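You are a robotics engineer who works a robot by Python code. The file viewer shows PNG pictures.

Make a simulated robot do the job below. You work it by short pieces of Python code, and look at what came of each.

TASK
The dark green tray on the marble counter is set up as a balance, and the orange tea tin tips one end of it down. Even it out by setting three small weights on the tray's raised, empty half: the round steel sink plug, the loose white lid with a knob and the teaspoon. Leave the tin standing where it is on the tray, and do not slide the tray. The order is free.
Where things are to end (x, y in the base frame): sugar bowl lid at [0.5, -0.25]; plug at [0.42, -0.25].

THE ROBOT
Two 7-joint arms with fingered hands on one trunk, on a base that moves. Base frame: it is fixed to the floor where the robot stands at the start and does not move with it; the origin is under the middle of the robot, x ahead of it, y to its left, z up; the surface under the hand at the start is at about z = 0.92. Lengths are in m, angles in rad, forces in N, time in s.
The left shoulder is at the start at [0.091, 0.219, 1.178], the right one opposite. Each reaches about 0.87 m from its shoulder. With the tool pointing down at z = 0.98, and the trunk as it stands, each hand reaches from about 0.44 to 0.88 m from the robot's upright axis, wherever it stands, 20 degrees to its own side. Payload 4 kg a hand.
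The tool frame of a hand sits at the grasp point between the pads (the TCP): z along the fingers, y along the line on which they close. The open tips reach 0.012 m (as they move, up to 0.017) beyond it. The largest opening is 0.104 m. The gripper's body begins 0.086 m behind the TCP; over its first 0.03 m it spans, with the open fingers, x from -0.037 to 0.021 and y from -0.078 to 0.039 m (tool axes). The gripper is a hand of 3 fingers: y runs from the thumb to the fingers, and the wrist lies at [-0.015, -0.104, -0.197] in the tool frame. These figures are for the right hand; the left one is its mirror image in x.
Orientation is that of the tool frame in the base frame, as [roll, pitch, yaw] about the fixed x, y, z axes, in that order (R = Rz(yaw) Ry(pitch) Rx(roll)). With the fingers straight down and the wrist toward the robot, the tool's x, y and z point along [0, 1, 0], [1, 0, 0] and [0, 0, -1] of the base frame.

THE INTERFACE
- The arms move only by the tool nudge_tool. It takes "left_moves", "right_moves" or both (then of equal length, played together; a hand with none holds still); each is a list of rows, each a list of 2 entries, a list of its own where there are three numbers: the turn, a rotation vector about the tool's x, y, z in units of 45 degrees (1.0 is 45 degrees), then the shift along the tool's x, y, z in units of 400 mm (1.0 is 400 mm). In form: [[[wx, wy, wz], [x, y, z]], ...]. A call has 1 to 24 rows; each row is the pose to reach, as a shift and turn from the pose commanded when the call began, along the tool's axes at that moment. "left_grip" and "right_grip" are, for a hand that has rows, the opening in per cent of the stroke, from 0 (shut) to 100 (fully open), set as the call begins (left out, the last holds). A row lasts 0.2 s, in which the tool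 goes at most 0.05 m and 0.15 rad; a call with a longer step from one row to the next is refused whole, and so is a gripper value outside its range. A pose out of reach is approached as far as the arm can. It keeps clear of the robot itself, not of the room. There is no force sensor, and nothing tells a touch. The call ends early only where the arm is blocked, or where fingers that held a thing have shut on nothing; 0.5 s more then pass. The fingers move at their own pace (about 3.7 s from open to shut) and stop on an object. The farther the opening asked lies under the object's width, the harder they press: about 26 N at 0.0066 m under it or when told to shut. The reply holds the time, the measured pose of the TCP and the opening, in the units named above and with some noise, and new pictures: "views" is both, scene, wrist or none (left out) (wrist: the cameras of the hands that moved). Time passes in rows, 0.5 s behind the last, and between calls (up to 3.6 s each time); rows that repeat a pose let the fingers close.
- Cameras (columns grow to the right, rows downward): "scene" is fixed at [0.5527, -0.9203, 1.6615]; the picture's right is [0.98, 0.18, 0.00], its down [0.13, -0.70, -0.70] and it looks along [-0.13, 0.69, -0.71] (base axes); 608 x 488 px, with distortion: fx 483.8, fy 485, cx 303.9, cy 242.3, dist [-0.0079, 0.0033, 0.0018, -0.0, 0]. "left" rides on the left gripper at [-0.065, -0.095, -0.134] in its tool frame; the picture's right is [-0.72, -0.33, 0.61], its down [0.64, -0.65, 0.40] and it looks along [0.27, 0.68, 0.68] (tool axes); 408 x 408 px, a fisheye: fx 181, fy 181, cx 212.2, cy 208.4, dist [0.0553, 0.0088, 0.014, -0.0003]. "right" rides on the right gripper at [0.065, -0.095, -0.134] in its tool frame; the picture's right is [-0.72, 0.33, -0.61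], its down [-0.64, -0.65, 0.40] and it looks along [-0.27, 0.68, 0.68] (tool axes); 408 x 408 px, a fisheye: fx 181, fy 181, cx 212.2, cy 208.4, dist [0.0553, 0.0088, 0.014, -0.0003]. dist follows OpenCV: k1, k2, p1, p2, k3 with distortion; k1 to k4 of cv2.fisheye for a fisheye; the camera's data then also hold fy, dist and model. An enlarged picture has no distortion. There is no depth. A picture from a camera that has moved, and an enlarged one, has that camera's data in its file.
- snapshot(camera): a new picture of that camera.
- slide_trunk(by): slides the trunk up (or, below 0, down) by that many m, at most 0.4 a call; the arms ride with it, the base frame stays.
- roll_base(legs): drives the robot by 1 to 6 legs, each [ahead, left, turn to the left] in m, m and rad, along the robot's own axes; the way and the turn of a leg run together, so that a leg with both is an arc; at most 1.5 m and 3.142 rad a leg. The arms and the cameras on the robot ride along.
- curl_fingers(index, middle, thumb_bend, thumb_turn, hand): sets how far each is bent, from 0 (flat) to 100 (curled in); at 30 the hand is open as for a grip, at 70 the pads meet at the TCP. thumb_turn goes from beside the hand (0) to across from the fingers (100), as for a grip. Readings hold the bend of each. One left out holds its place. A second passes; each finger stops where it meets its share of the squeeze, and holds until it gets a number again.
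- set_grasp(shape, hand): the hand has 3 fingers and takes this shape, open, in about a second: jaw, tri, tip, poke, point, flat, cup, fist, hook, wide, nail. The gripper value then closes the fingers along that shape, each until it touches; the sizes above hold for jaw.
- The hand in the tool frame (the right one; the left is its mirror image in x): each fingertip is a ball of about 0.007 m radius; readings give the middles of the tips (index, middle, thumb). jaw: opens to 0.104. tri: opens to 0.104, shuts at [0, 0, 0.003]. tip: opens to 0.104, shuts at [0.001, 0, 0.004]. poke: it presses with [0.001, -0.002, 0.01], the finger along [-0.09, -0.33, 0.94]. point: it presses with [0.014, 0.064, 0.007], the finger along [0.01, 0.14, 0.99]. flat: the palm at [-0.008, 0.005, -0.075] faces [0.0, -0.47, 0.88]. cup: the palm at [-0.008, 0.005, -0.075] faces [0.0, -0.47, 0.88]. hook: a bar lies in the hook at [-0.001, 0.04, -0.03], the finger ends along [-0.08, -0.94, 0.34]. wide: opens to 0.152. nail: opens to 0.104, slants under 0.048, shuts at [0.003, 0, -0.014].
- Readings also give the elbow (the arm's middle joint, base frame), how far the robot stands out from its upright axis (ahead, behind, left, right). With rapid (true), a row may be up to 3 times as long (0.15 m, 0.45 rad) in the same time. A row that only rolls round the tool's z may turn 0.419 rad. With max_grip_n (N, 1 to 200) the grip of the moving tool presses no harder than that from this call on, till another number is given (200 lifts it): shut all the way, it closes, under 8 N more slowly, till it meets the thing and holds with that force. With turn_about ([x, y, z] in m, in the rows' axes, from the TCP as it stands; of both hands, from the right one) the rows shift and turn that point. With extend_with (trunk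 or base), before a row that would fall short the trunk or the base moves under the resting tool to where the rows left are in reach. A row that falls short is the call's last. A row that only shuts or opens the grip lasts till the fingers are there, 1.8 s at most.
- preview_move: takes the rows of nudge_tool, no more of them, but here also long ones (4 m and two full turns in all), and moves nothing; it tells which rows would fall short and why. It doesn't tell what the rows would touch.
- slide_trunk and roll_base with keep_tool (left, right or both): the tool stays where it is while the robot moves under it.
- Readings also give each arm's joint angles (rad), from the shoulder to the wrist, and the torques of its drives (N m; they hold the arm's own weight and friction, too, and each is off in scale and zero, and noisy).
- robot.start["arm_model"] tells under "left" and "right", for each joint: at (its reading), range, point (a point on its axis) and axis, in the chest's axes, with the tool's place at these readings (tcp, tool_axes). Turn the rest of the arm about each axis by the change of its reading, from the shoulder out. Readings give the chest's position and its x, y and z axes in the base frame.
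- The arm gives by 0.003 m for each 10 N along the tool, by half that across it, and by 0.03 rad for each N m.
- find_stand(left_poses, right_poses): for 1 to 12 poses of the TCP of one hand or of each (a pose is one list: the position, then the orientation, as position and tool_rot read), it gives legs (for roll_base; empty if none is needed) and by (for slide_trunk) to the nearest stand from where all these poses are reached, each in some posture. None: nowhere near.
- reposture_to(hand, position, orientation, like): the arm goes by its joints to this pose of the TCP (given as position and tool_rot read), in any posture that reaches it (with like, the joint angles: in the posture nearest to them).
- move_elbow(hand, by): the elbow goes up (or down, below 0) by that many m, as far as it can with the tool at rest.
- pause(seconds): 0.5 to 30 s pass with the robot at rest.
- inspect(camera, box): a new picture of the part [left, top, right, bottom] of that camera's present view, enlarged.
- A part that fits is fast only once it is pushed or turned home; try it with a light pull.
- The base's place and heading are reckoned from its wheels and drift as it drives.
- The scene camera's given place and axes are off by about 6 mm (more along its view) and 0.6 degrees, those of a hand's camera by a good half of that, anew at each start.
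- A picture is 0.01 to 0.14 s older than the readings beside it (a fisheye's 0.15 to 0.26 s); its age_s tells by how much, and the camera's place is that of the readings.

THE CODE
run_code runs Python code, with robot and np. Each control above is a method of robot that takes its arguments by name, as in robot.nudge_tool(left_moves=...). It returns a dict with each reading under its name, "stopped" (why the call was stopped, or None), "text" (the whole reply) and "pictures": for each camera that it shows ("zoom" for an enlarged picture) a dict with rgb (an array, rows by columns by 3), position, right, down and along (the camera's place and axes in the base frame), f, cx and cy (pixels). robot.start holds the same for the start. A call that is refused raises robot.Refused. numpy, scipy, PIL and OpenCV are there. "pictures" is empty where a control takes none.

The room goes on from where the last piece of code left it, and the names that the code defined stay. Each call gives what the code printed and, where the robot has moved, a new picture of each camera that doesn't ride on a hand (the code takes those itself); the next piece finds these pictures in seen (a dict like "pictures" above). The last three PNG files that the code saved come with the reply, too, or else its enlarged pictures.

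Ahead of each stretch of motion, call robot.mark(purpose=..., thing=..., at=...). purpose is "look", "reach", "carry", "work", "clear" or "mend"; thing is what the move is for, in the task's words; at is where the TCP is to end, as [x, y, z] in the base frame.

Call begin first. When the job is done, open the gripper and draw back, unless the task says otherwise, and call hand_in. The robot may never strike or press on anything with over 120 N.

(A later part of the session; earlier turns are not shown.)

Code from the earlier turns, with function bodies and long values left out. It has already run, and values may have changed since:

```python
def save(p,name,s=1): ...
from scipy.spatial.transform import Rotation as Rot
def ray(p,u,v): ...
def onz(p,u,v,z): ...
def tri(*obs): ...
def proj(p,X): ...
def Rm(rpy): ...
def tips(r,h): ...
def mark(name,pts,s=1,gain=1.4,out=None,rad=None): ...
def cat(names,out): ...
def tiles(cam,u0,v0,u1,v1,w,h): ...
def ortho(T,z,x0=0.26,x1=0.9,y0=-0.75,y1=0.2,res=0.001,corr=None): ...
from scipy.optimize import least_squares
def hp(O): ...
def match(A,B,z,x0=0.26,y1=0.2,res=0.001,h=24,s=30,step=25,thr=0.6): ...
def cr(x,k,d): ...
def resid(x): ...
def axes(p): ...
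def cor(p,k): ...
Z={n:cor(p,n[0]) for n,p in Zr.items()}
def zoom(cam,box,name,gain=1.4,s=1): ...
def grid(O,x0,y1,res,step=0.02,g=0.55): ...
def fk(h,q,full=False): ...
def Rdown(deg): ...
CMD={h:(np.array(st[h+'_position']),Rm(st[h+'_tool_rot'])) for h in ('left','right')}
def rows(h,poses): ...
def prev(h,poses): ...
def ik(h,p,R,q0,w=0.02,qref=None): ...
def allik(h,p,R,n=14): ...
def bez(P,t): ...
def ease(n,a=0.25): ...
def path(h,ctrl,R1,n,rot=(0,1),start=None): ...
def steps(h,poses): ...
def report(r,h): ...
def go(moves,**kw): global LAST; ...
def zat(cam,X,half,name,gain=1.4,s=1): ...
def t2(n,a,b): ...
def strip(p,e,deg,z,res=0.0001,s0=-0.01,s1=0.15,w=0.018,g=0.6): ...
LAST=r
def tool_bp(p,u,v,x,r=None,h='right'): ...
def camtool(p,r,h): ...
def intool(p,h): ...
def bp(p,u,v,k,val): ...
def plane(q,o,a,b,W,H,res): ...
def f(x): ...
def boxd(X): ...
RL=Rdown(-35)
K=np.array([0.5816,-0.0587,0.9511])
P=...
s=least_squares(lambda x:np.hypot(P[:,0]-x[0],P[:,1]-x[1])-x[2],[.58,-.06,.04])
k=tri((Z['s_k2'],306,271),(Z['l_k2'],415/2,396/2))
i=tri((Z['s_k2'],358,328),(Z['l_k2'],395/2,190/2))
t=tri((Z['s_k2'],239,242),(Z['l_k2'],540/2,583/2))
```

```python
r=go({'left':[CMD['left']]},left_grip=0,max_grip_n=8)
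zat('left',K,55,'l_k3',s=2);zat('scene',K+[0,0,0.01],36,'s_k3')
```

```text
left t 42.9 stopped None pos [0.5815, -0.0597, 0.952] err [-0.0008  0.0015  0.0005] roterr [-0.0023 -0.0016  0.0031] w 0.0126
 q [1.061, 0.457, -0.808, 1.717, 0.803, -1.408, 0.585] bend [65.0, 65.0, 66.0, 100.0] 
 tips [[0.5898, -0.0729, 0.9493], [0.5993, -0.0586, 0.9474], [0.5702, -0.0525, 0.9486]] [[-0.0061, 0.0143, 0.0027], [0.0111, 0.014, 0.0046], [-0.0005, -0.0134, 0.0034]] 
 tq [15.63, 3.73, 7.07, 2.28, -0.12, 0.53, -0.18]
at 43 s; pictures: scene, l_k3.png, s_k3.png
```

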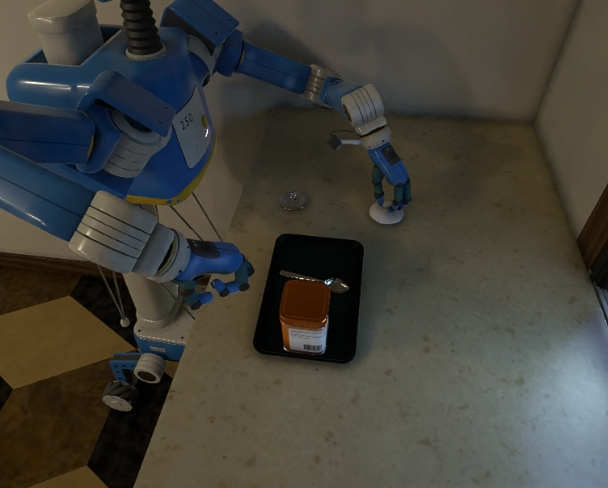

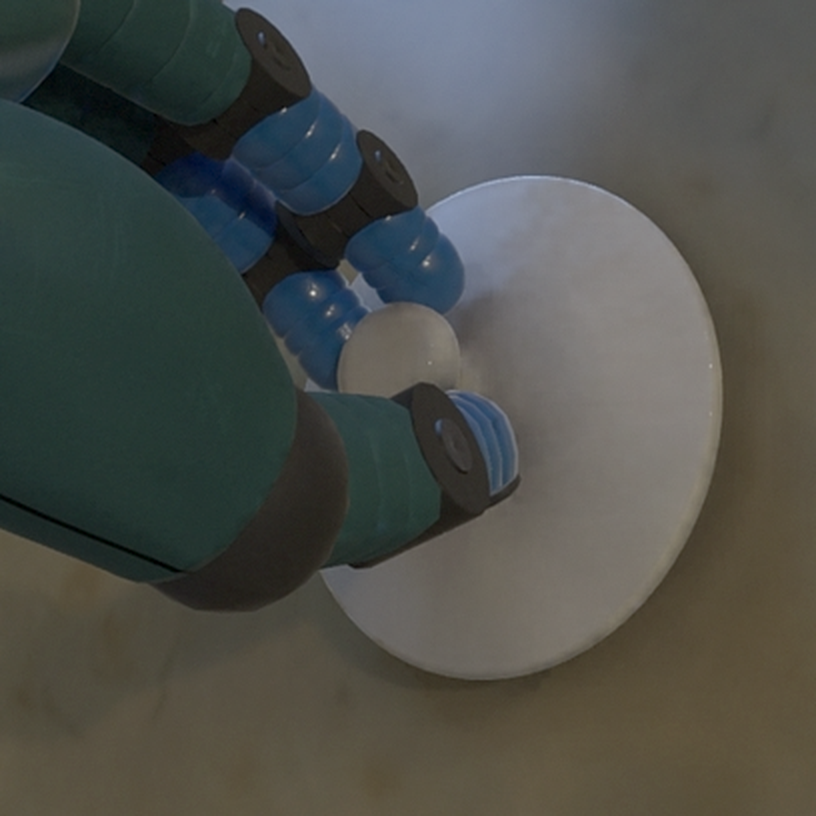

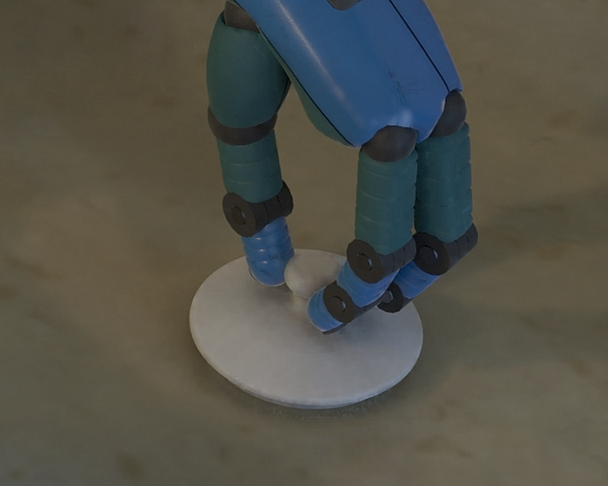

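```python
robot.mark(purpose='carry',thing='white lid with a knob',at=[0.496,-0.255,0.978])
r=go({'left':path('left',[CMD['left'][0]+[-0.001,-0.002,0.03]],RL,4)})
zat('left',np.array(r['left_position']),55,'l_k4',s=2);zat('scene',K+[0,0,0.02],36,'s_k4')
```

```text
left t 44.1 stopped None pos [0.581, -0.0632, 0.9821] err [-0.0003  0.      0.0006] roterr [-0.0023 -0.0016  0.0031] w 0.0121
 q [1.115, 0.466, -0.789, 1.721, 0.846, -1.449, 0.599] bend [65.0, 65.0, 66.0, 100.0] 
 tips [[0.5887, -0.076, 0.9782], [0.5978, -0.0609, 0.9779], [0.5697, -0.056, 0.9787]] [[-0.0061, 0.0136, 0.0039], [0.0115, 0.0124, 0.0042], [-0.0005, -0.0134, 0.0034]] 
 tq [16.22, 3.58, 7.44, 2.04, -0.08, 0.55, -0.21]
at 44 s; pictures: scene, l_k4.png, s_k4.png
```

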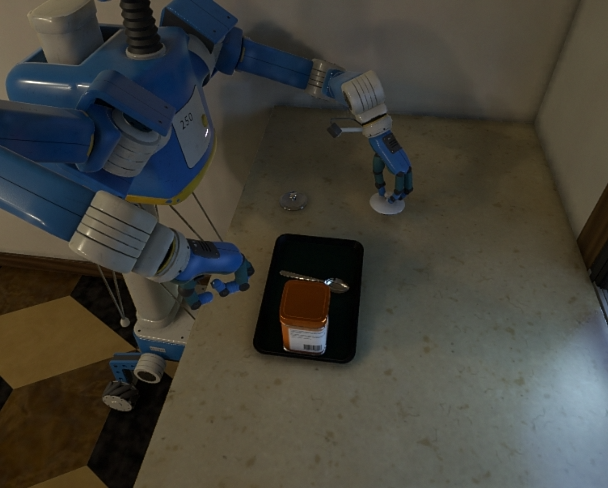

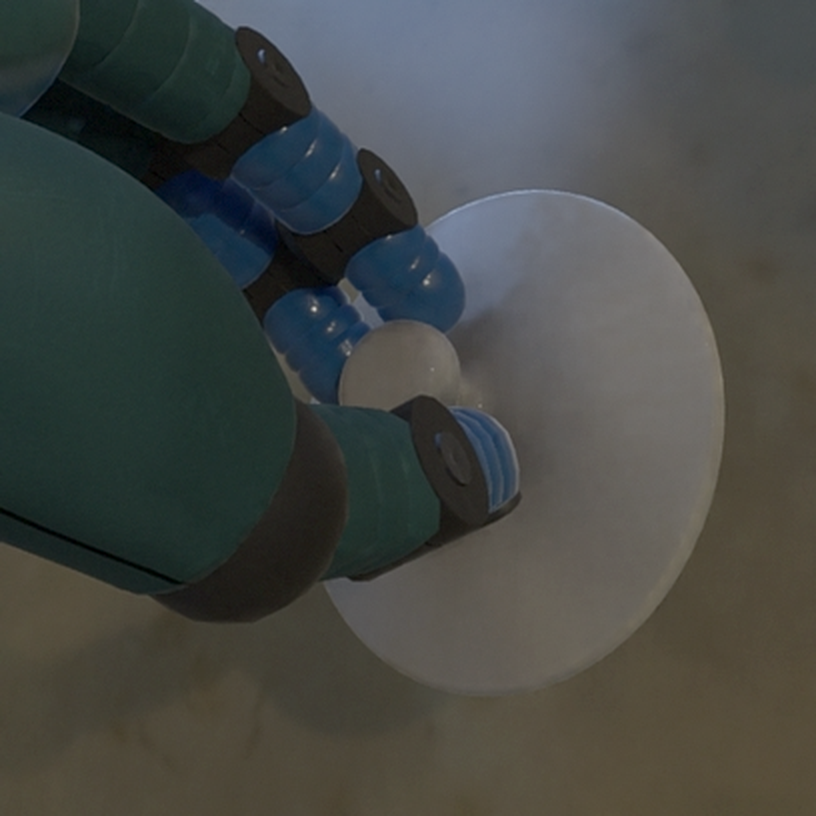

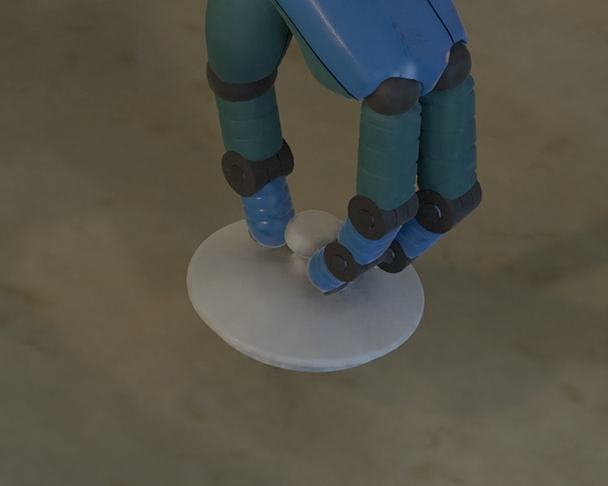

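```python
Rx=lambda d:Rot.from_rotvec([np.radians(d),0,0]).as_matrix()
RLp=Rx(6.2)@RL
P9=path('left',[[0.578,-0.07,1.04],[0.50,-0.235,1.045],[0.4928,-0.2555,1.03],[0.4928,-0.2555,0.994]],RLp,15,rot=(0.2,0.85))
pv=robot.preview_move(left_moves=rows('left',P9));print(steps('left',P9),pv['text'],np.array([p for p,_ in P9]))
if 'every row is in reach' in pv['text']:
    r=go({'left':P9},views='wrist');save(r['pictures']['left'],'l.png',2)
    X=np.array(r['left_position'])
    zat('left',X+[0,0,-0.02],70,'l_k5',gain=1.8,s=2);zoom('scene',[262,212,372,300],'s_k5',1.8);zat('right',X+[0,0,-0.02],32,'r_k5',gain=1.8,s=2)
```

```text
(np.float64(0.02112517221475794), 0.014077250077879064) every row is in reach
left fingertips at the last pose, as now bent (base frame): [[0.5, -0.267, 0.99], [0.509, -0.253, 0.991], [0.481, -0.247, 0.993]] [[ 0.5809 -0.0641  0.9859]
 [ 0.5789 -0.0683  0.9949]
 [ 0.574  -0.0787  1.0056]
 [ 0.5663 -0.095   1.0153]
 [ 0.5578 -0.1131  1.0222]
 [ 0.5491 -0.1317  1.0271]
 [ 0.5403 -0.1506  1.0304]
 [ 0.5314 -0.1697  1.0323]
 [ 0.5226 -0.1889  1.0329]
 [ 0.5138 -0.2081  1.0317]
 [ 0.5052 -0.227   1.0282]
 [ 0.4975 -0.2443  1.0203]
 [ 0.4936 -0.2534  1.0084]
 [ 0.4929 -0.2554  0.9985]
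 [ 0.4928 -0.2555  0.994 ]]
left t 47.4 stopped None pos [0.491, -0.2545, 0.995] err [-0.0018  0.001   0.001 ] roterr [-0.007  -0.0056  0.0061] w 0.0113
 q [1.457, -0.002, -1.0, 1.396, 0.789, -1.548, 0.892] bend [65.0, 65.0, 67.0, 100.0] 
 tips [[0.4991, -0.2674, 0.9908], [0.5078, -0.2517, 0.9911], [0.4792, -0.2465, 0.9932]] [[-0.0063, 0.0142, 0.0029], [0.0115, 0.0124, 0.0042], [-0.0003, -0.0141, 0.0025]] 
 tq [13.68, 4.49, 6.91, 1.78, -0.29, 0.48, -0.22]
at 47 s; pictures: scene, l_k5.png, s_k5.png, r_k5.png
```

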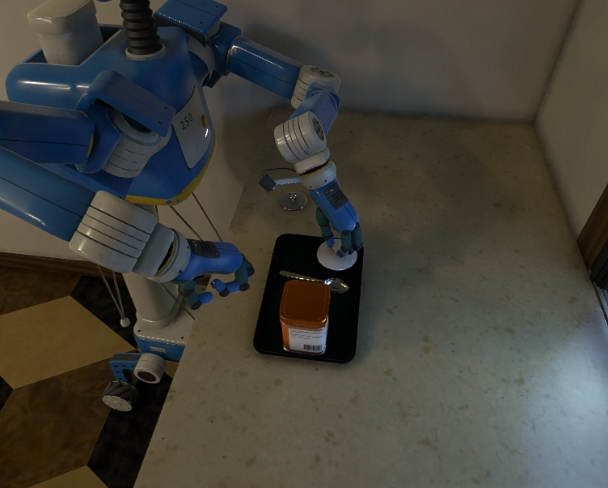

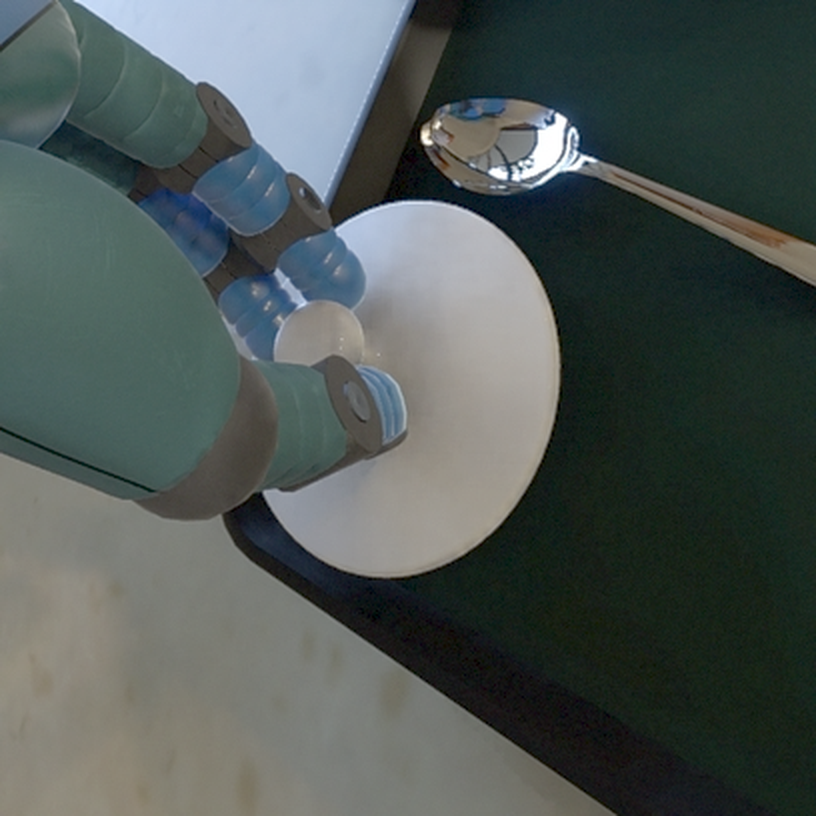

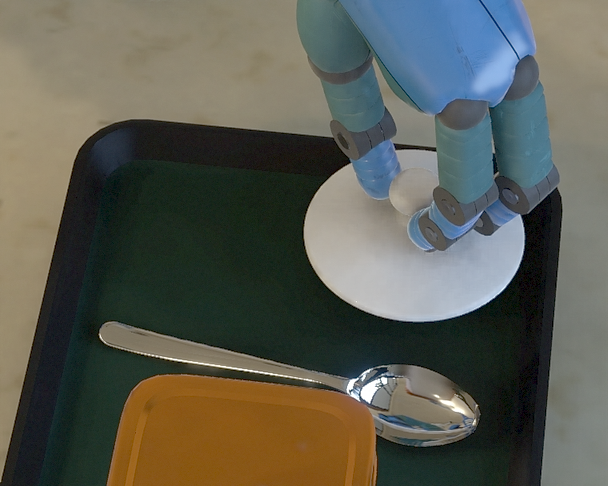

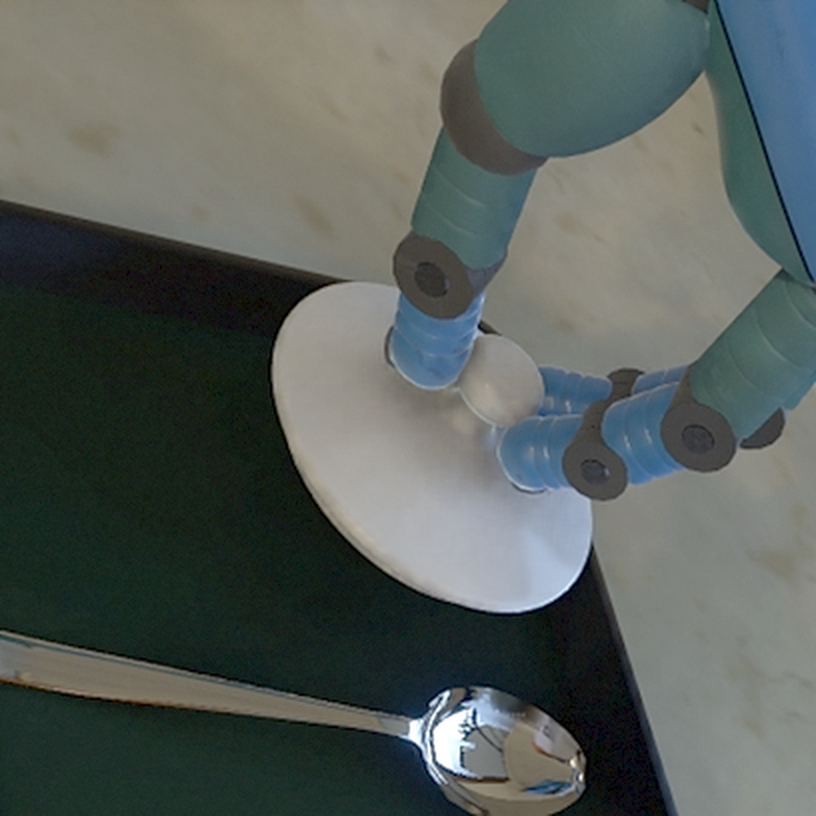

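```python
def circfit(obs,x0,R=None):
    def f(x):
        n=np.array([x[3],x[4],1.]);n/=np.linalg.norm(n);out=[]
        for p,s,pts in obs:
            for u,v in pts:
                o,d=ray(p,u/s,v/s);X=o+d*((x[:3]-o)@n)/(d@n);out.append(np.linalg.norm(X-x[:3])-(R or x[5]))
        return np.array(out)*1000
    s=least_squares(f,list(x0)+[0,0,0.036]);print(s.x,'rms mm',s.fun.std().round(2));return s.x
circfit([(Z['s_k5'],1,[(304,232),(330,178),(420,149),(525,240),(495,296),(420,321),(340,297)]),(Z['l_k5'],2,[(415,200),(510,240),(561,365),(510,512),(390,578),(290,533),(345,220)]),(Z['r_k5'],2,[(272,365),(350,281),(300,303),(594,520),(570,589),(510,613),(400,581),(310,492)])],[.495,-.25,.97])
circfit([(Z['s_k1'],1,[(182,313),(212,265),(285,244),(385,276),(415,330),(380,383),(305,400),(215,369)]),(Z['l_k1'],2,[(490,200),(676,410),(465,646),(283,410),(620,255),(340,267),(610,581),(350,598)])],[.58,-.06,.93])
print(tri((Z['s_k5'],415,191),(Z['l_k5'],320/2,348/2),(Z['r_k5'],501/2,380/2)))
print('spoon tip',tri((Z['s_k5'],478,417),(Z['l_k5'],423/2,134/2),(Z['r_k5'],583/2,772/2)))
```

```text
[ 0.4939 -0.2524  0.972  -0.0291 -0.0936  0.0394] rms mm 0.61
[ 0.5818 -0.0574  0.9277 -0.0058 -0.0143  0.0392] rms mm 0.47
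(array([ 0.4931, -0.2544,  0.9953]), array([0.0008, 0.0003, 0.001 ]))
spoon tip (array([ 0.5261, -0.3125,  0.9462]), array([0.0012, 0.0013, 0.0016]))
at 47 s; pictures: none, as the robot has not moved
```

```python
r=go({'left':path('left',[CMD['left'][0]+[0.0015,0.0018,-0.0192]],RLp,6)})
X=np.array(r['left_position'])
zoom('scene',[262,212,372,300],'s_k6',1.8);zat('right',X+[0,0,-0.02],32,'r_k6',gain=1.8,s=2);zat('left',X+[0,0,-0.02],70,'l_k6',gain=1.8,s=2)
```

```text
left t 48.9 stopped None pos [0.4928, -0.252, 0.9758] err [-0.0015  0.0017  0.001 ] roterr [-0.0031 -0.0034  0.0034] w 0.0113
 q [1.426, -0.002, -1.025, 1.398, 0.768, -1.524, 0.894] bend [65.0, 65.0, 67.0, 100.0] 
 tips [[0.5009, -0.2649, 0.9715], [0.5096, -0.2492, 0.9719], [0.4811, -0.244, 0.9741]] [[-0.0063, 0.0142, 0.0029], [0.0115, 0.0124, 0.0042], [-0.0003, -0.0141, 0.0025]] 
 tq [13.22, 3.48, 6.54, 1.69, -0.37, 0.4, -0.12]
at 49 s; pictures: scene, s_k6.png, r_k6.png, l_k6.png
```

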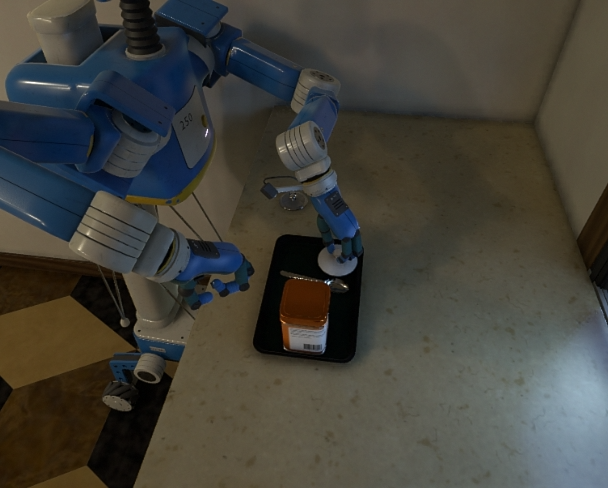

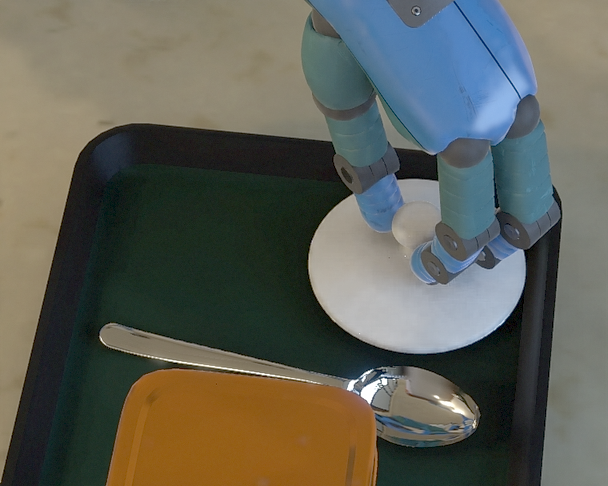

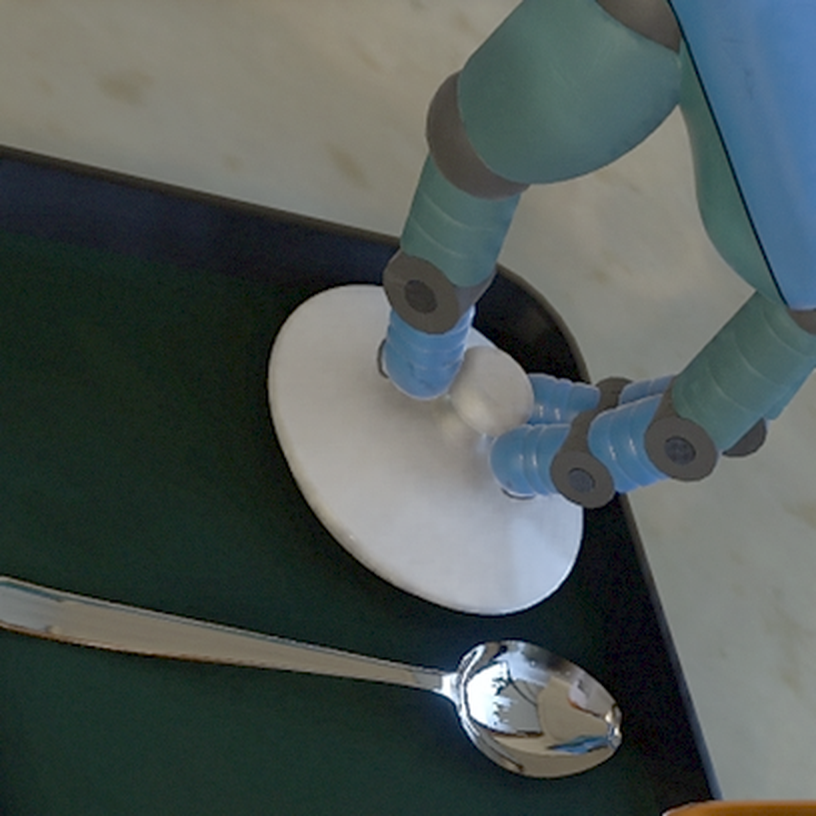

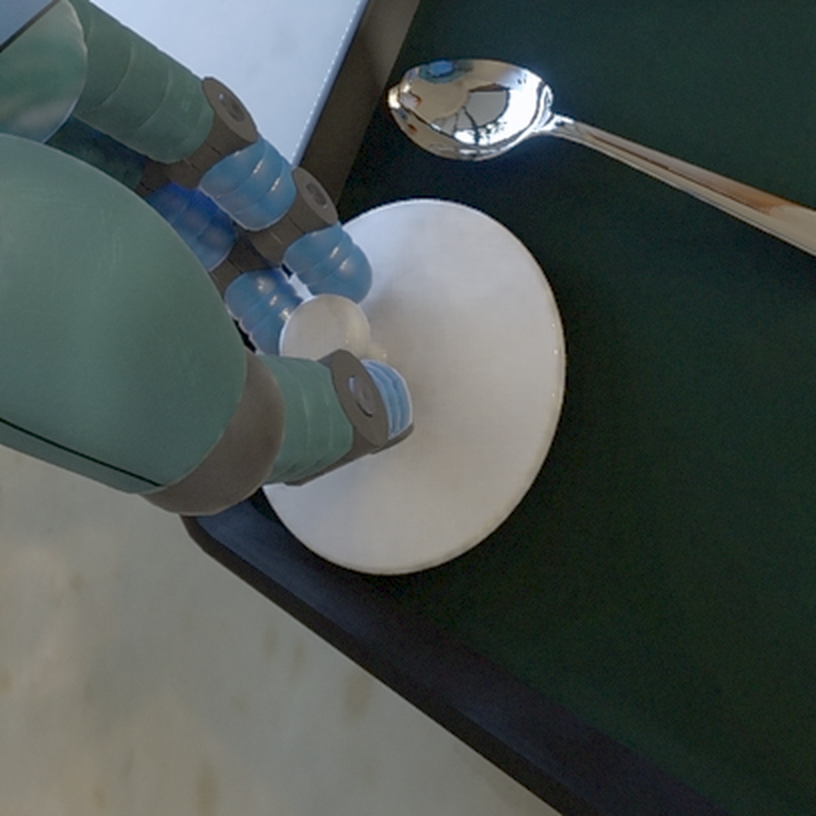

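```python
robot.mark(purpose='clear',thing='white lid with a knob',at=[0.494,-0.253,0.976])
r=go({'left':[CMD['left']]},left_grip=38)
zoom('scene',[262,212,372,300],'s_k7',1.8);zat('right',X+[0,0,-0.02],32,'r_k7',gain=1.8,s=2);zoom('scene',[262,175,326,226],'s_plug2')
```

```text
left t 50.1 stopped None pos [0.4925, -0.2521, 0.9757] err [-0.0018  0.0016  0.0009] roterr [-0.0031 -0.0034  0.0034] w 0.039
 q [1.424, -0.002, -1.025, 1.398, 0.768, -1.524, 0.894] bend [55.0, 55.0, 55.0, 100.0] 
 tips [[0.5113, -0.272, 0.9702], [0.5205, -0.2586, 0.9714], [0.4698, -0.2364, 0.9752]] [[-0.006, 0.0271, 0.0034], [0.0103, 0.0269, 0.0037], [-0.0002, -0.0275, 0.0021]] 
 tq [13.92, 4.65, 7.51, 1.91, -0.29, 0.35, -0.17]
at 50 s; pictures: scene, s_k7.png, r_k7.png, s_plug2.png
```

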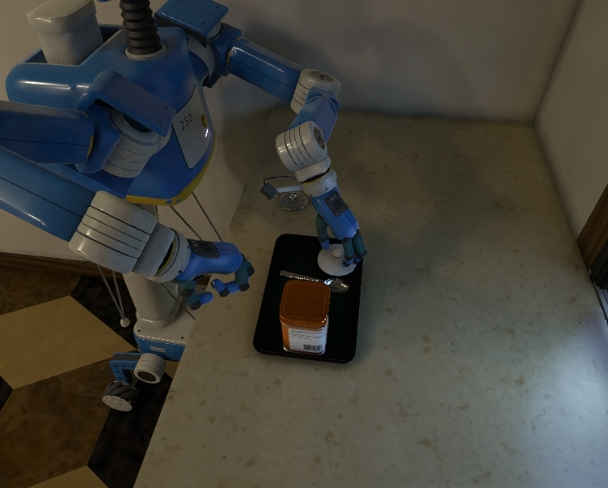

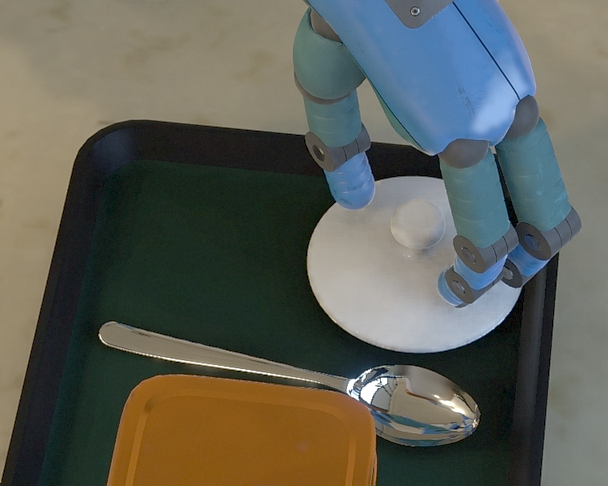

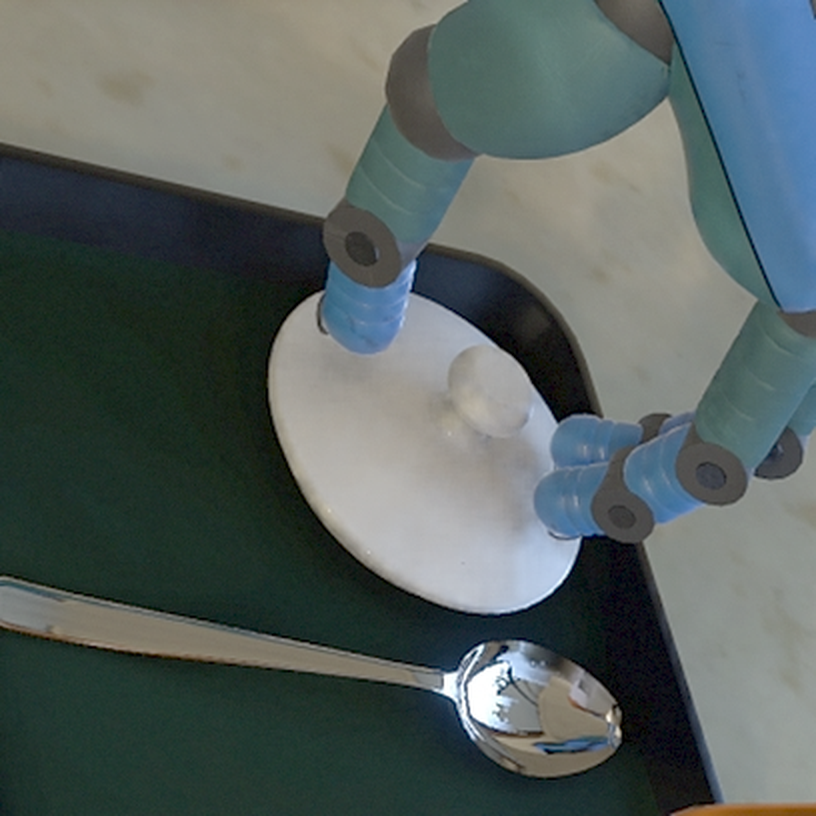

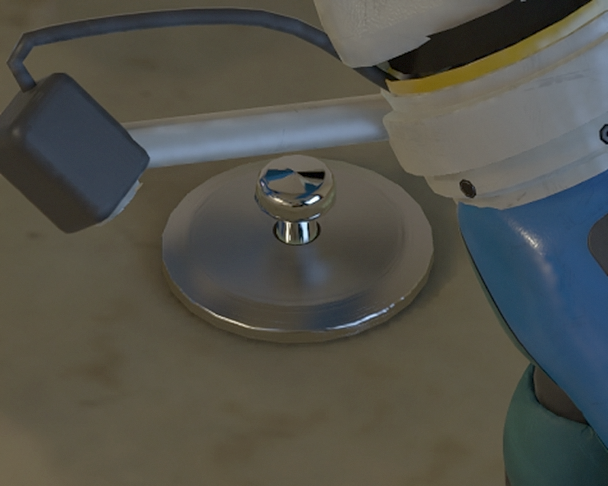

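```python
RQ=Rdown(-52);K2=np.array([0.3665,-0.0521,0.9412])
GQ=K2-RQ@np.array([0.002,0.0005,0.0015]);print(GQ)
p0=CMD['left'][0]
P10=path('left',[p0+[0,-0.004,0.065],[0.43,-0.15,1.04],[GQ[0],GQ[1]-0.001,1.04],[GQ[0]+0.0005,GQ[1]-0.001,0.973]],RQ,14,rot=(0.15,0.85))
pv=robot.preview_move(left_moves=rows('left',P10+[(GQ,RQ)]));print(steps('left',P10),pv['text'],np.array([p for p,_ in P10]))
if 'every row is in reach' in pv['text']:
    robot.mark(purpose='reach',thing='round steel sink plug',at=GQ.tolist())
    r=go({'left':P10})
    zat('left',K2,55,'l_q1',s=2,gain=1.7);zat('scene',K2+[0,0,0.01],36,'s_q1',gain=1.7);zat('right',K2+[0,0,0.015],26,'r_q1',s=2,gain=1.7)
```

```text
[ 0.3646 -0.0529  0.9427]
(np.float64(0.026447735042252545), 0.04085856734521683) every row is in reach
left fingertips at the last pose, as now bent (base frame): [[0.375, -0.077, 0.939], [0.388, -0.067, 0.939], [0.346, -0.03, 0.94]] [[ 0.4941 -0.2537  0.9807]
 [ 0.4919 -0.2508  0.9936]
 [ 0.4843 -0.2392  1.0091]
 [ 0.4717 -0.2195  1.0207]
 [ 0.458  -0.1978  1.0273]
 [ 0.4439 -0.1757  1.0307]
 [ 0.4297 -0.1534  1.0317]
 [ 0.4154 -0.1312  1.0305]
 [ 0.4012 -0.1092  1.027 ]
 [ 0.3873 -0.0878  1.0201]
 [ 0.3746 -0.0685  1.0078]
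 [ 0.3673 -0.0574  0.9918]
 [ 0.3653 -0.0542  0.9789]
 [ 0.3651 -0.0539  0.973 ]]
left t 53.4 stopped None pos [0.3642, -0.0544, 0.9736] err [-0.0009 -0.0005  0.0006] roterr [ 0.0025 -0.0006 -0.0022] w 0.0389
 q [1.091, 0.639, -0.956, 2.409, 0.935, -1.511, 0.89] bend [55.0, 55.0, 55.0, 100.0] 
 tips [[0.3761, -0.0795, 0.9701], [0.3888, -0.0693, 0.9699], [0.3472, -0.0328, 0.9715]] [[-0.006, 0.0271, 0.0034], [0.0103, 0.0269, 0.0037], [-0.0002, -0.0275, 0.0021]] 
 tq [10.38, 6.29, 6.58, 1.15, -0.17, 0.49, -0.3]
at 53 s; pictures: scene, l_q1.png, s_q1.png, r_q1.png
```

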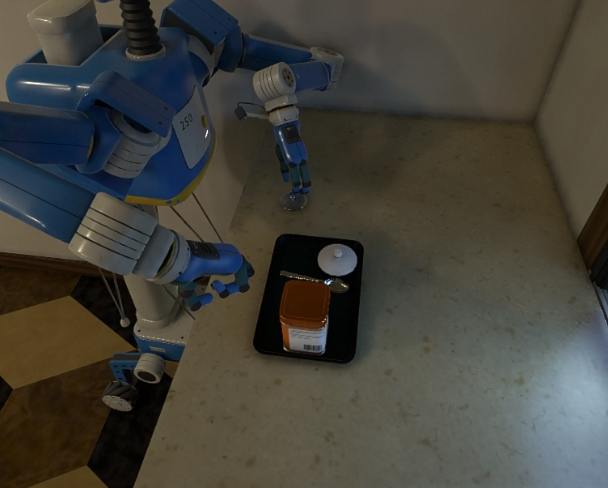

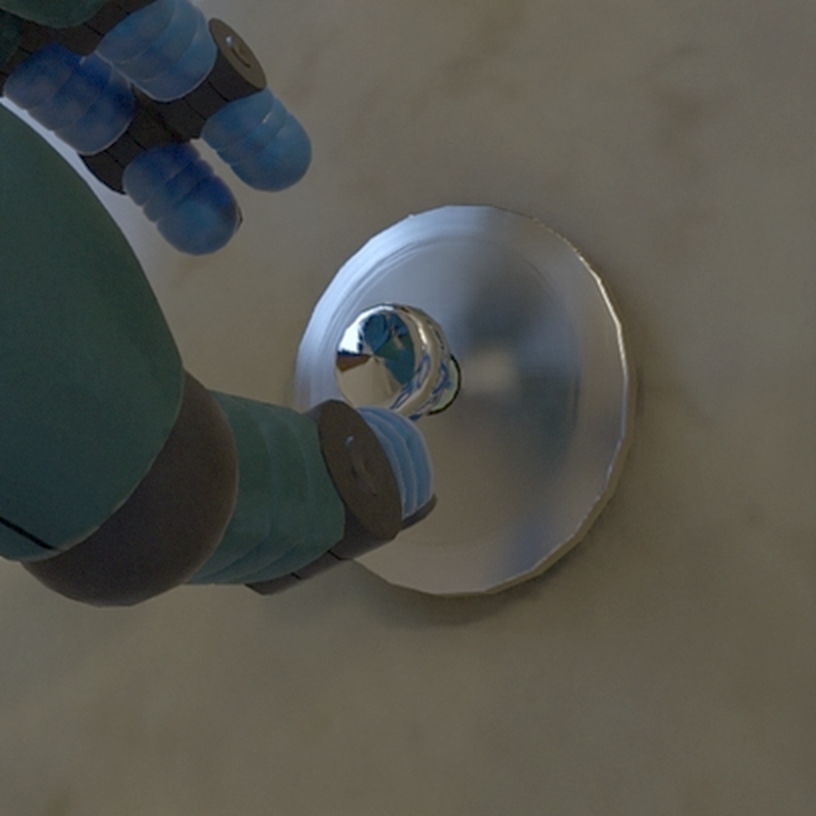

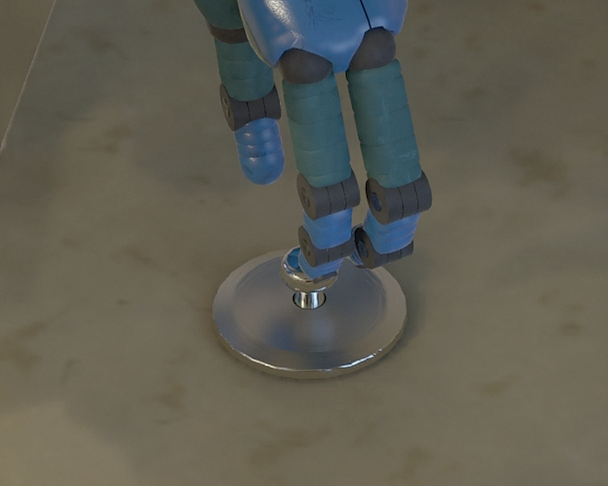

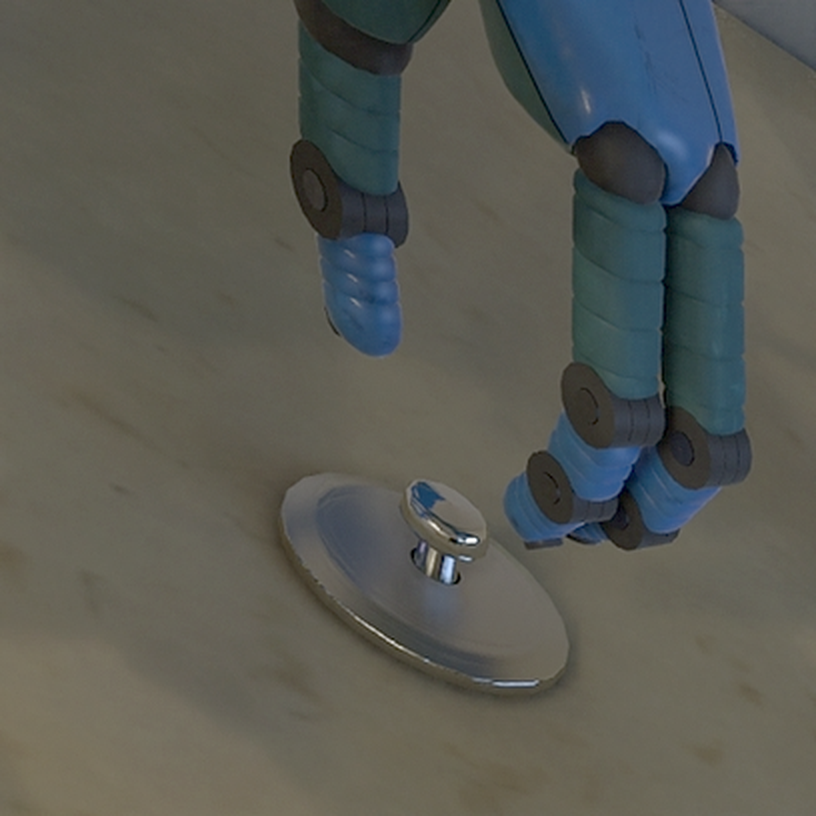

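```python
k=tri((Z['s_q1'],309,269),(Z['l_q1'],392/2,362/2),(Z['r_q1'],445/2,520/2));i=tri((Z['s_q1'],320,257),(Z['l_q1'],270/2,150/2),(Z['r_q1'],535/2,508/2));t=tri((Z['s_q1'],262,161),(Z['l_q1'],384/2,463/2),(Z['r_q1'],367/2,322/2))
nb=tri((Z['s_q1'],309,298),(Z['l_q1'],432/2,381/2),(Z['r_q1'],436/2,564/2))
print(k,i,t,'neck base',nb);print('via index',RQ.T@(k[0]-i[0])+LAST['left_fingertips'][0],'via thumb',RQ.T@(k[0]-t[0])+LAST['left_fingertips'][2], RQ.T@(k[0]-LAST['left_position']))
circfit([(Z['s_q1'],1,[(212,310),(240,266),(407,310),(380,356),(310,375),(238,354)]),(Z['l_q1'],2,[(460,205),(570,242),(631,380),(590,515),(460,594),(360,563),(294,390),(340,268)]),(Z['r_q1'],2,[(280,515),(325,473),(545,590),(569,655),(510,688),(400,654),(315,582)])],[.366,-.05,.925])
```

```text
(array([ 0.366 , -0.0524,  0.9415]), array([0.0008, 0.0004, 0.0008])) (array([ 0.3757, -0.0798,  0.9706]), array([0.0007, 0.0003, 0.0007])) (array([ 0.3465, -0.0335,  0.9703]), array([0.001 , 0.0007, 0.0004])) neck base (array([ 0.366 , -0.0521,  0.9285]), array([0.0006, 0.0003, 0.0006]))
via index [ 0.0032 -0.0005  0.0325] via thumb [ 0.0035 -0.0006  0.0309] [ 0.0027 -0.0005  0.0321]
[ 0.3662 -0.0526  0.9235  0.0031 -0.0209  0.0339] rms mm 0.61
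at 53 s; pictures: none, as the robot has not moved
```

```python
r=go({'left':path('left',[CMD['left'][0]+RQ@[0.0008,-0.0013,0.0303]],RQ,5)})
zat('left',K2,55,'l_q2',s=2,gain=1.7);zat('right',K2+[0,0,0.015],26,'r_q2',s=2,gain=1.7)
```

```text
left t 54.9 stopped None pos [0.3641, -0.0588, 0.9453] err [-0.0008 -0.0064  0.0026] roterr [ 0.0065 -0.0025 -0.0042] w 0.0389
 q [1.028, 0.651, -1.016, 2.412, 0.848, -1.464, 0.873] bend [55.0, 55.0, 55.0, 100.0] 
 tips [[0.376, -0.0839, 0.9418], [0.3887, -0.0737, 0.9416], [0.3471, -0.0372, 0.9433]] [[-0.006, 0.0271, 0.0034], [0.0103, 0.0269, 0.0037], [-0.0002, -0.0275, 0.0021]] 
 tq [5.0, 9.33, 7.38, 1.49, -0.23, 0.57, -0.23]
at 55 s; pictures: scene, l_q2.png, r_q2.png
```

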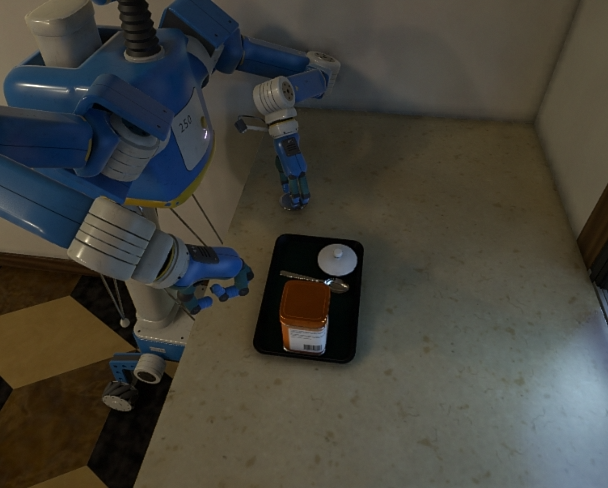

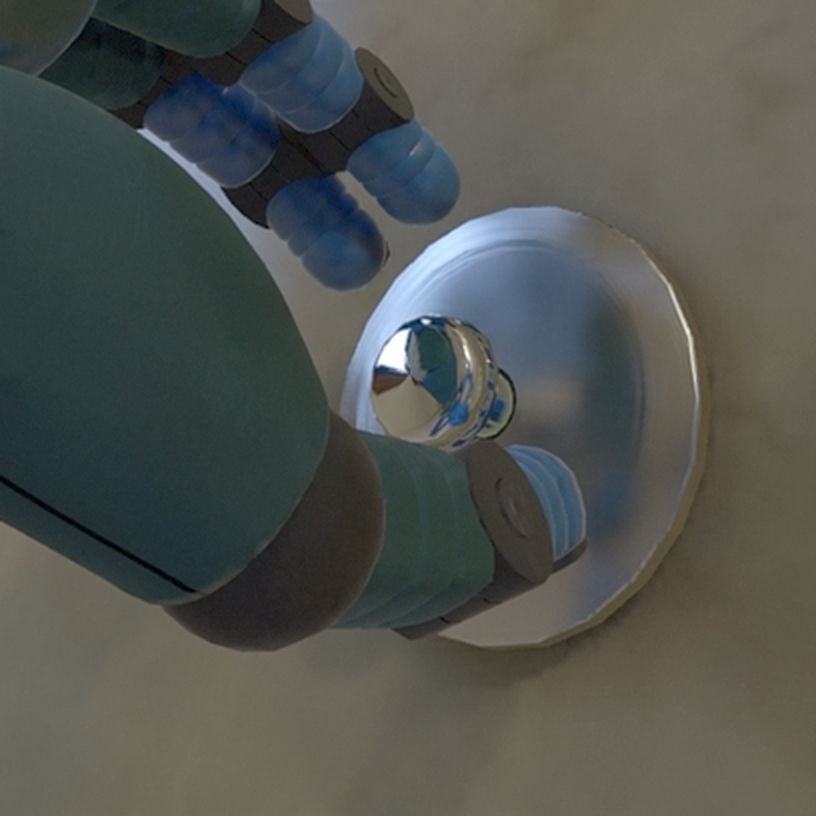

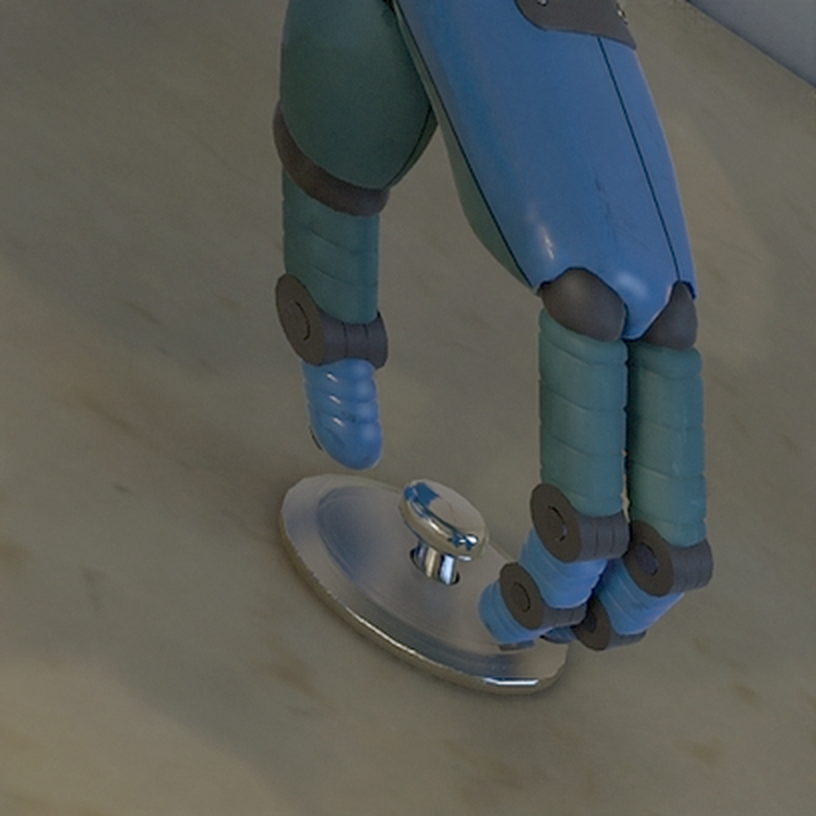

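```python
print(LAST['text'])
Sc=cor(seen['scene'],'s');print('wall foot',[onz(Z['s_lh'],u,v,0.92) for u,v in [(20,255),(300,275),(590,297)]])
zoom('scene',[280,35,370,107],'s_el',1.8)
q=np.array(LAST['left_joint angles']);p,R,pts=fk('left',q,True)
def selfmotion(q,dz):
    p,R,pts=fk('left',q,True)
    def f(x):
        pp,RR,pt=fk('left',x,True);return np.concatenate([(pp-p)*10,Rot.from_matrix(RR@R.T).as_rotvec()*2,[(pt[3][2]-pts[3][2]-dz)*10]])
    return least_squares(f,q).x
for dz in (-0.04,-0.02,0,0.03,0.06,0.1,0.14,0.18,0.22):
    x=selfmotion(q,dz);print(dz,x.round(2),fk('left',x,True)[2][3])
```

```text
t: 54.9
left_position: [0.3641, -0.0588, 0.9453]
left_tool_rot: [-3.138, -0.006, 0.659]
left_gripper_width: 0.0389
left_shape: jaw
left_bend: [55.0, 55.0, 55.0, 100.0]
left_fingertips: [[-0.006, 0.0271, 0.0034], [0.0103, 0.0269, 0.0037], [-0.0002, -0.0275, 0.0021]]
left_joint angles: [1.028, 0.651, -1.016, 2.412, 0.848, -1.464, 0.873]
left_joint torques: [5.0, 9.33, 7.38, 1.49, -0.23, 0.57, -0.23]
left_elbow: [0.3623, 0.3433, 1.0543]
right_position: [0.3493, -0.5036, 1.0982]
right_tool_rot: [3.138, -0.003, 2.265]
right_gripper_width: 0.0202
right_shape: nail
right_bend: [72.0, 93.0, 50.0, 100.0]
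right_fingertips: [[0.0018, 0.0164, -0.0134], [-0.0087, -0.0041, -0.0469], [0.0023, -0.0159, -0.0152]]
right_joint angles: [0.946, 2.433, -1.164, 1.906, -0.429, 1.068, 1.995]
right_joint torques: [0.32, 8.3, 7.49, -3.13, 0.47, -0.21, -0.07]
right_elbow: [-0.0253, -0.4692, 1.3423]
left joints allow a turn about the tool's z of: [4.014, -1.745]
trunk travel left (down, up): [-0.572, 0.368]
robot x, y, heading: [-0.0042, 0.0014, 0.003]
stands out: [0.434, 0.309, 0.407, 0.644]
chest position: [0.0037, -0.0109, 1.1548]
chest axes: [[1.0, -0.0003, -0.0025], [0.0003, 0.9999, 0.0102], [0.0025, -0.0102, 0.9999]]
wall foot [array([0.516 , 0.3942, 0.92  ]), array([0.6513, 0.399 , 0.92  ]), array([0.7887, 0.4026, 0.92  ])]
-0.04 [ 0.91  0.57 -0.92  2.41  0.81 -1.57  0.78] [0.3463 0.3355 1.0122]
-0.02 [ 0.97  0.61 -0.97  2.41  0.83 -1.52  0.83] [0.3541 0.3426 1.0322]
0 [ 1.03  0.65 -1.02  2.41  0.85 -1.46  0.87] [0.3608 0.3483 1.0522]
0.03 [ 1.12  0.7  -1.09  2.41  0.87 -1.39  0.94] [0.369  0.3542 1.0822]
0.06 [ 1.21  0.74 -1.17  2.42  0.89 -1.31  1.01] [0.3752 0.3573 1.1122]
0.1 [ 1.34  0.79 -1.29  2.42  0.9  -1.21  1.09] [0.3806 0.3576 1.1522]
0.14 [ 1.48  0.82 -1.41  2.42  0.9  -1.11  1.18] [0.3828 0.3533 1.1922]
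0.18 [ 1.62  0.83 -1.54  2.42  0.9  -1.    1.27] [0.3818 0.3445 1.2322]
0.22 [ 1.77  0.82 -1.68  2.42  0.87 -0.9   1.38] [0.3773 0.3307 1.2722]
at 55 s; pictures: s_el.png
```

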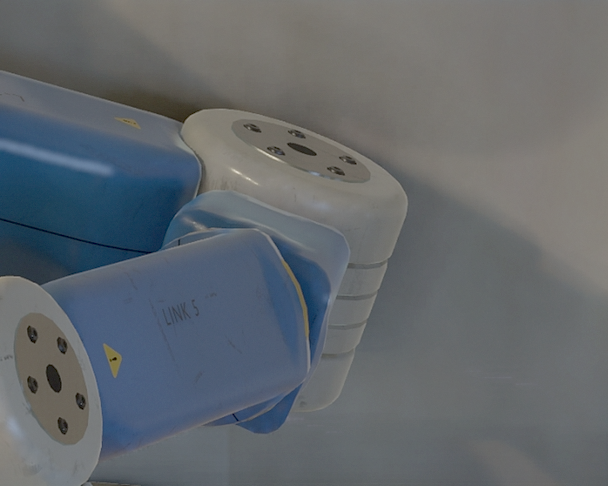

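```python
def follow(h,q,poses):
    out=[]
    for p,R in poses:
        for _ in range(6):
            def e(x):
                pp,RR=fk(h,x);return np.concatenate([pp-p,Rot.from_matrix(RR@R.T).as_rotvec()])
            e0=e(q);J=np.stack([(e(q+1e-5*np.eye(7)[i])-e0)/1e-5 for i in range(7)],1);q=q-np.linalg.pinv(J)@e0
        out.append(q)
    return out
pq,_=fk('left',q)
for yaw,x in zip(range(-52,0,8),follow('left',q,[(pq,Rdown(y)) for y in range(-52,0,8)])):
    print(yaw,x.round(2),fk('left',x,True)[2][3],[round(fk('left',selfmotion(x,dz),True)[2][3][1],3) for dz in (-0.04,0.04,0.08)])
for yaw in (-28,-20):print(robot.preview_move(left_moves=rows('left',path('left',[CMD['left'][0]],Rdown(yaw),6)))['text'])
```

```text
-52 [ 1.03  0.65 -1.02  2.41  0.85 -1.47  0.88] [0.3617 0.3469 1.0527] [np.float64(0.334), np.float64(0.354), np.float64(0.357)]
-44 [ 1.04  0.61 -1.03  2.42  0.78 -1.58  1.03] [0.3655 0.3342 1.0488] [np.float64(0.322), np.float64(0.341), np.float64(0.344)]
-36 [ 1.05  0.56 -1.05  2.43  0.72 -1.69  1.17] [0.3694 0.3193 1.045 ] [np.float64(0.307), np.float64(0.326), np.float64(0.329)]
-28 [ 1.06  0.5  -1.07  2.42  0.67 -1.81  1.31] [0.3729 0.3027 1.0412] [np.float64(0.291), np.float64(0.309), np.float64(0.312)]
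-20 [ 1.07  0.45 -1.09  2.41  0.64 -1.92  1.43] [0.3755 0.285  1.037 ] [np.float64(0.274), np.float64(0.292), np.float64(0.294)]
-12 [ 1.07  0.39 -1.1   2.38  0.61 -2.04  1.55] [0.3766 0.2668 1.0321] [np.float64(0.255), np.float64(0.273), np.float64(0.276)]
-4 [ 1.07  0.33 -1.1   2.35  0.59 -2.15  1.66] [0.3762 0.2488 1.0266] [np.float64(0.237), np.float64(0.256), np.float64(0.258)]
every row is in reach
left fingertips at the last pose, as now bent (base frame): [[0.384, -0.07, 0.939], [0.392, -0.055, 0.939], [0.339, -0.039, 0.94]]
every row is in reach
left fingertips at the last pose, as now bent (base frame): [[0.387, -0.067, 0.939], [0.393, -0.051, 0.939], [0.337, -0.043, 0.94]]
at 55 s; pictures: scene
```

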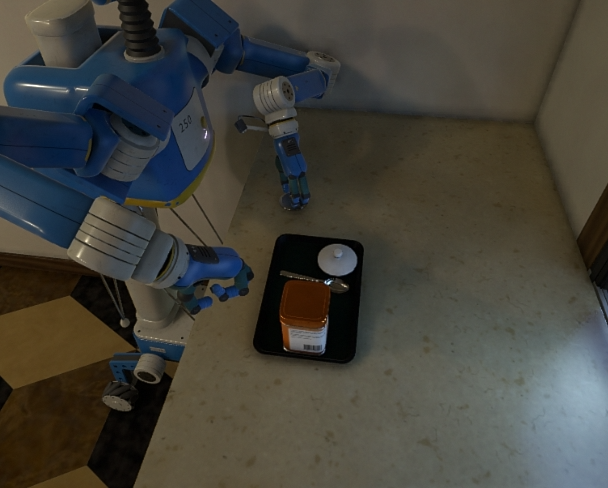

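```python
RQ=Rdown(-28)
robot.mark(purpose='mend',thing='round steel sink plug',at=[0.364,-0.054,0.943])
r=go({'left':path('left',[[0.365,-0.0543,0.9425]],RQ,6)})
print(r['left_elbow'],r['chest position'],r['stands out'],r['robot x, y, heading'])
zat('left',K2,55,'l_q3',s=2,gain=1.7);zat('right',K2+[0,0,0.015],26,'r_q3',s=2,gain=1.7)
```

```text
left t 56.4 stopped None pos [0.3637, -0.0535, 0.9425] err [-0.0013  0.0008  0.    ] roterr [-0.0048 -0.0049  0.0049] w 0.0389
 q [1.049, 0.494, -1.072, 2.417, 0.653, -1.812, 1.302] bend [55.0, 55.0, 55.0, 100.0] 
 tips [[0.3849, -0.0714, 0.9393], [0.3923, -0.0569, 0.939], [0.3393, -0.0409, 0.9402]] [[-0.006, 0.0271, 0.0034], [0.0103, 0.0269, 0.0037], [-0.0002, -0.0275, 0.0021]] 
 tq [11.56, 2.97, 5.68, 2.21, -0.44, 0.2, -0.17]
[0.3727, 0.2985, 1.0378] [0.0034, -0.0029, 1.1559] [0.449, 0.307, 0.371, 0.638] [-0.0043, 0.0015, 0.003]
at 56 s; pictures: scene, l_q3.png, r_q3.png
```

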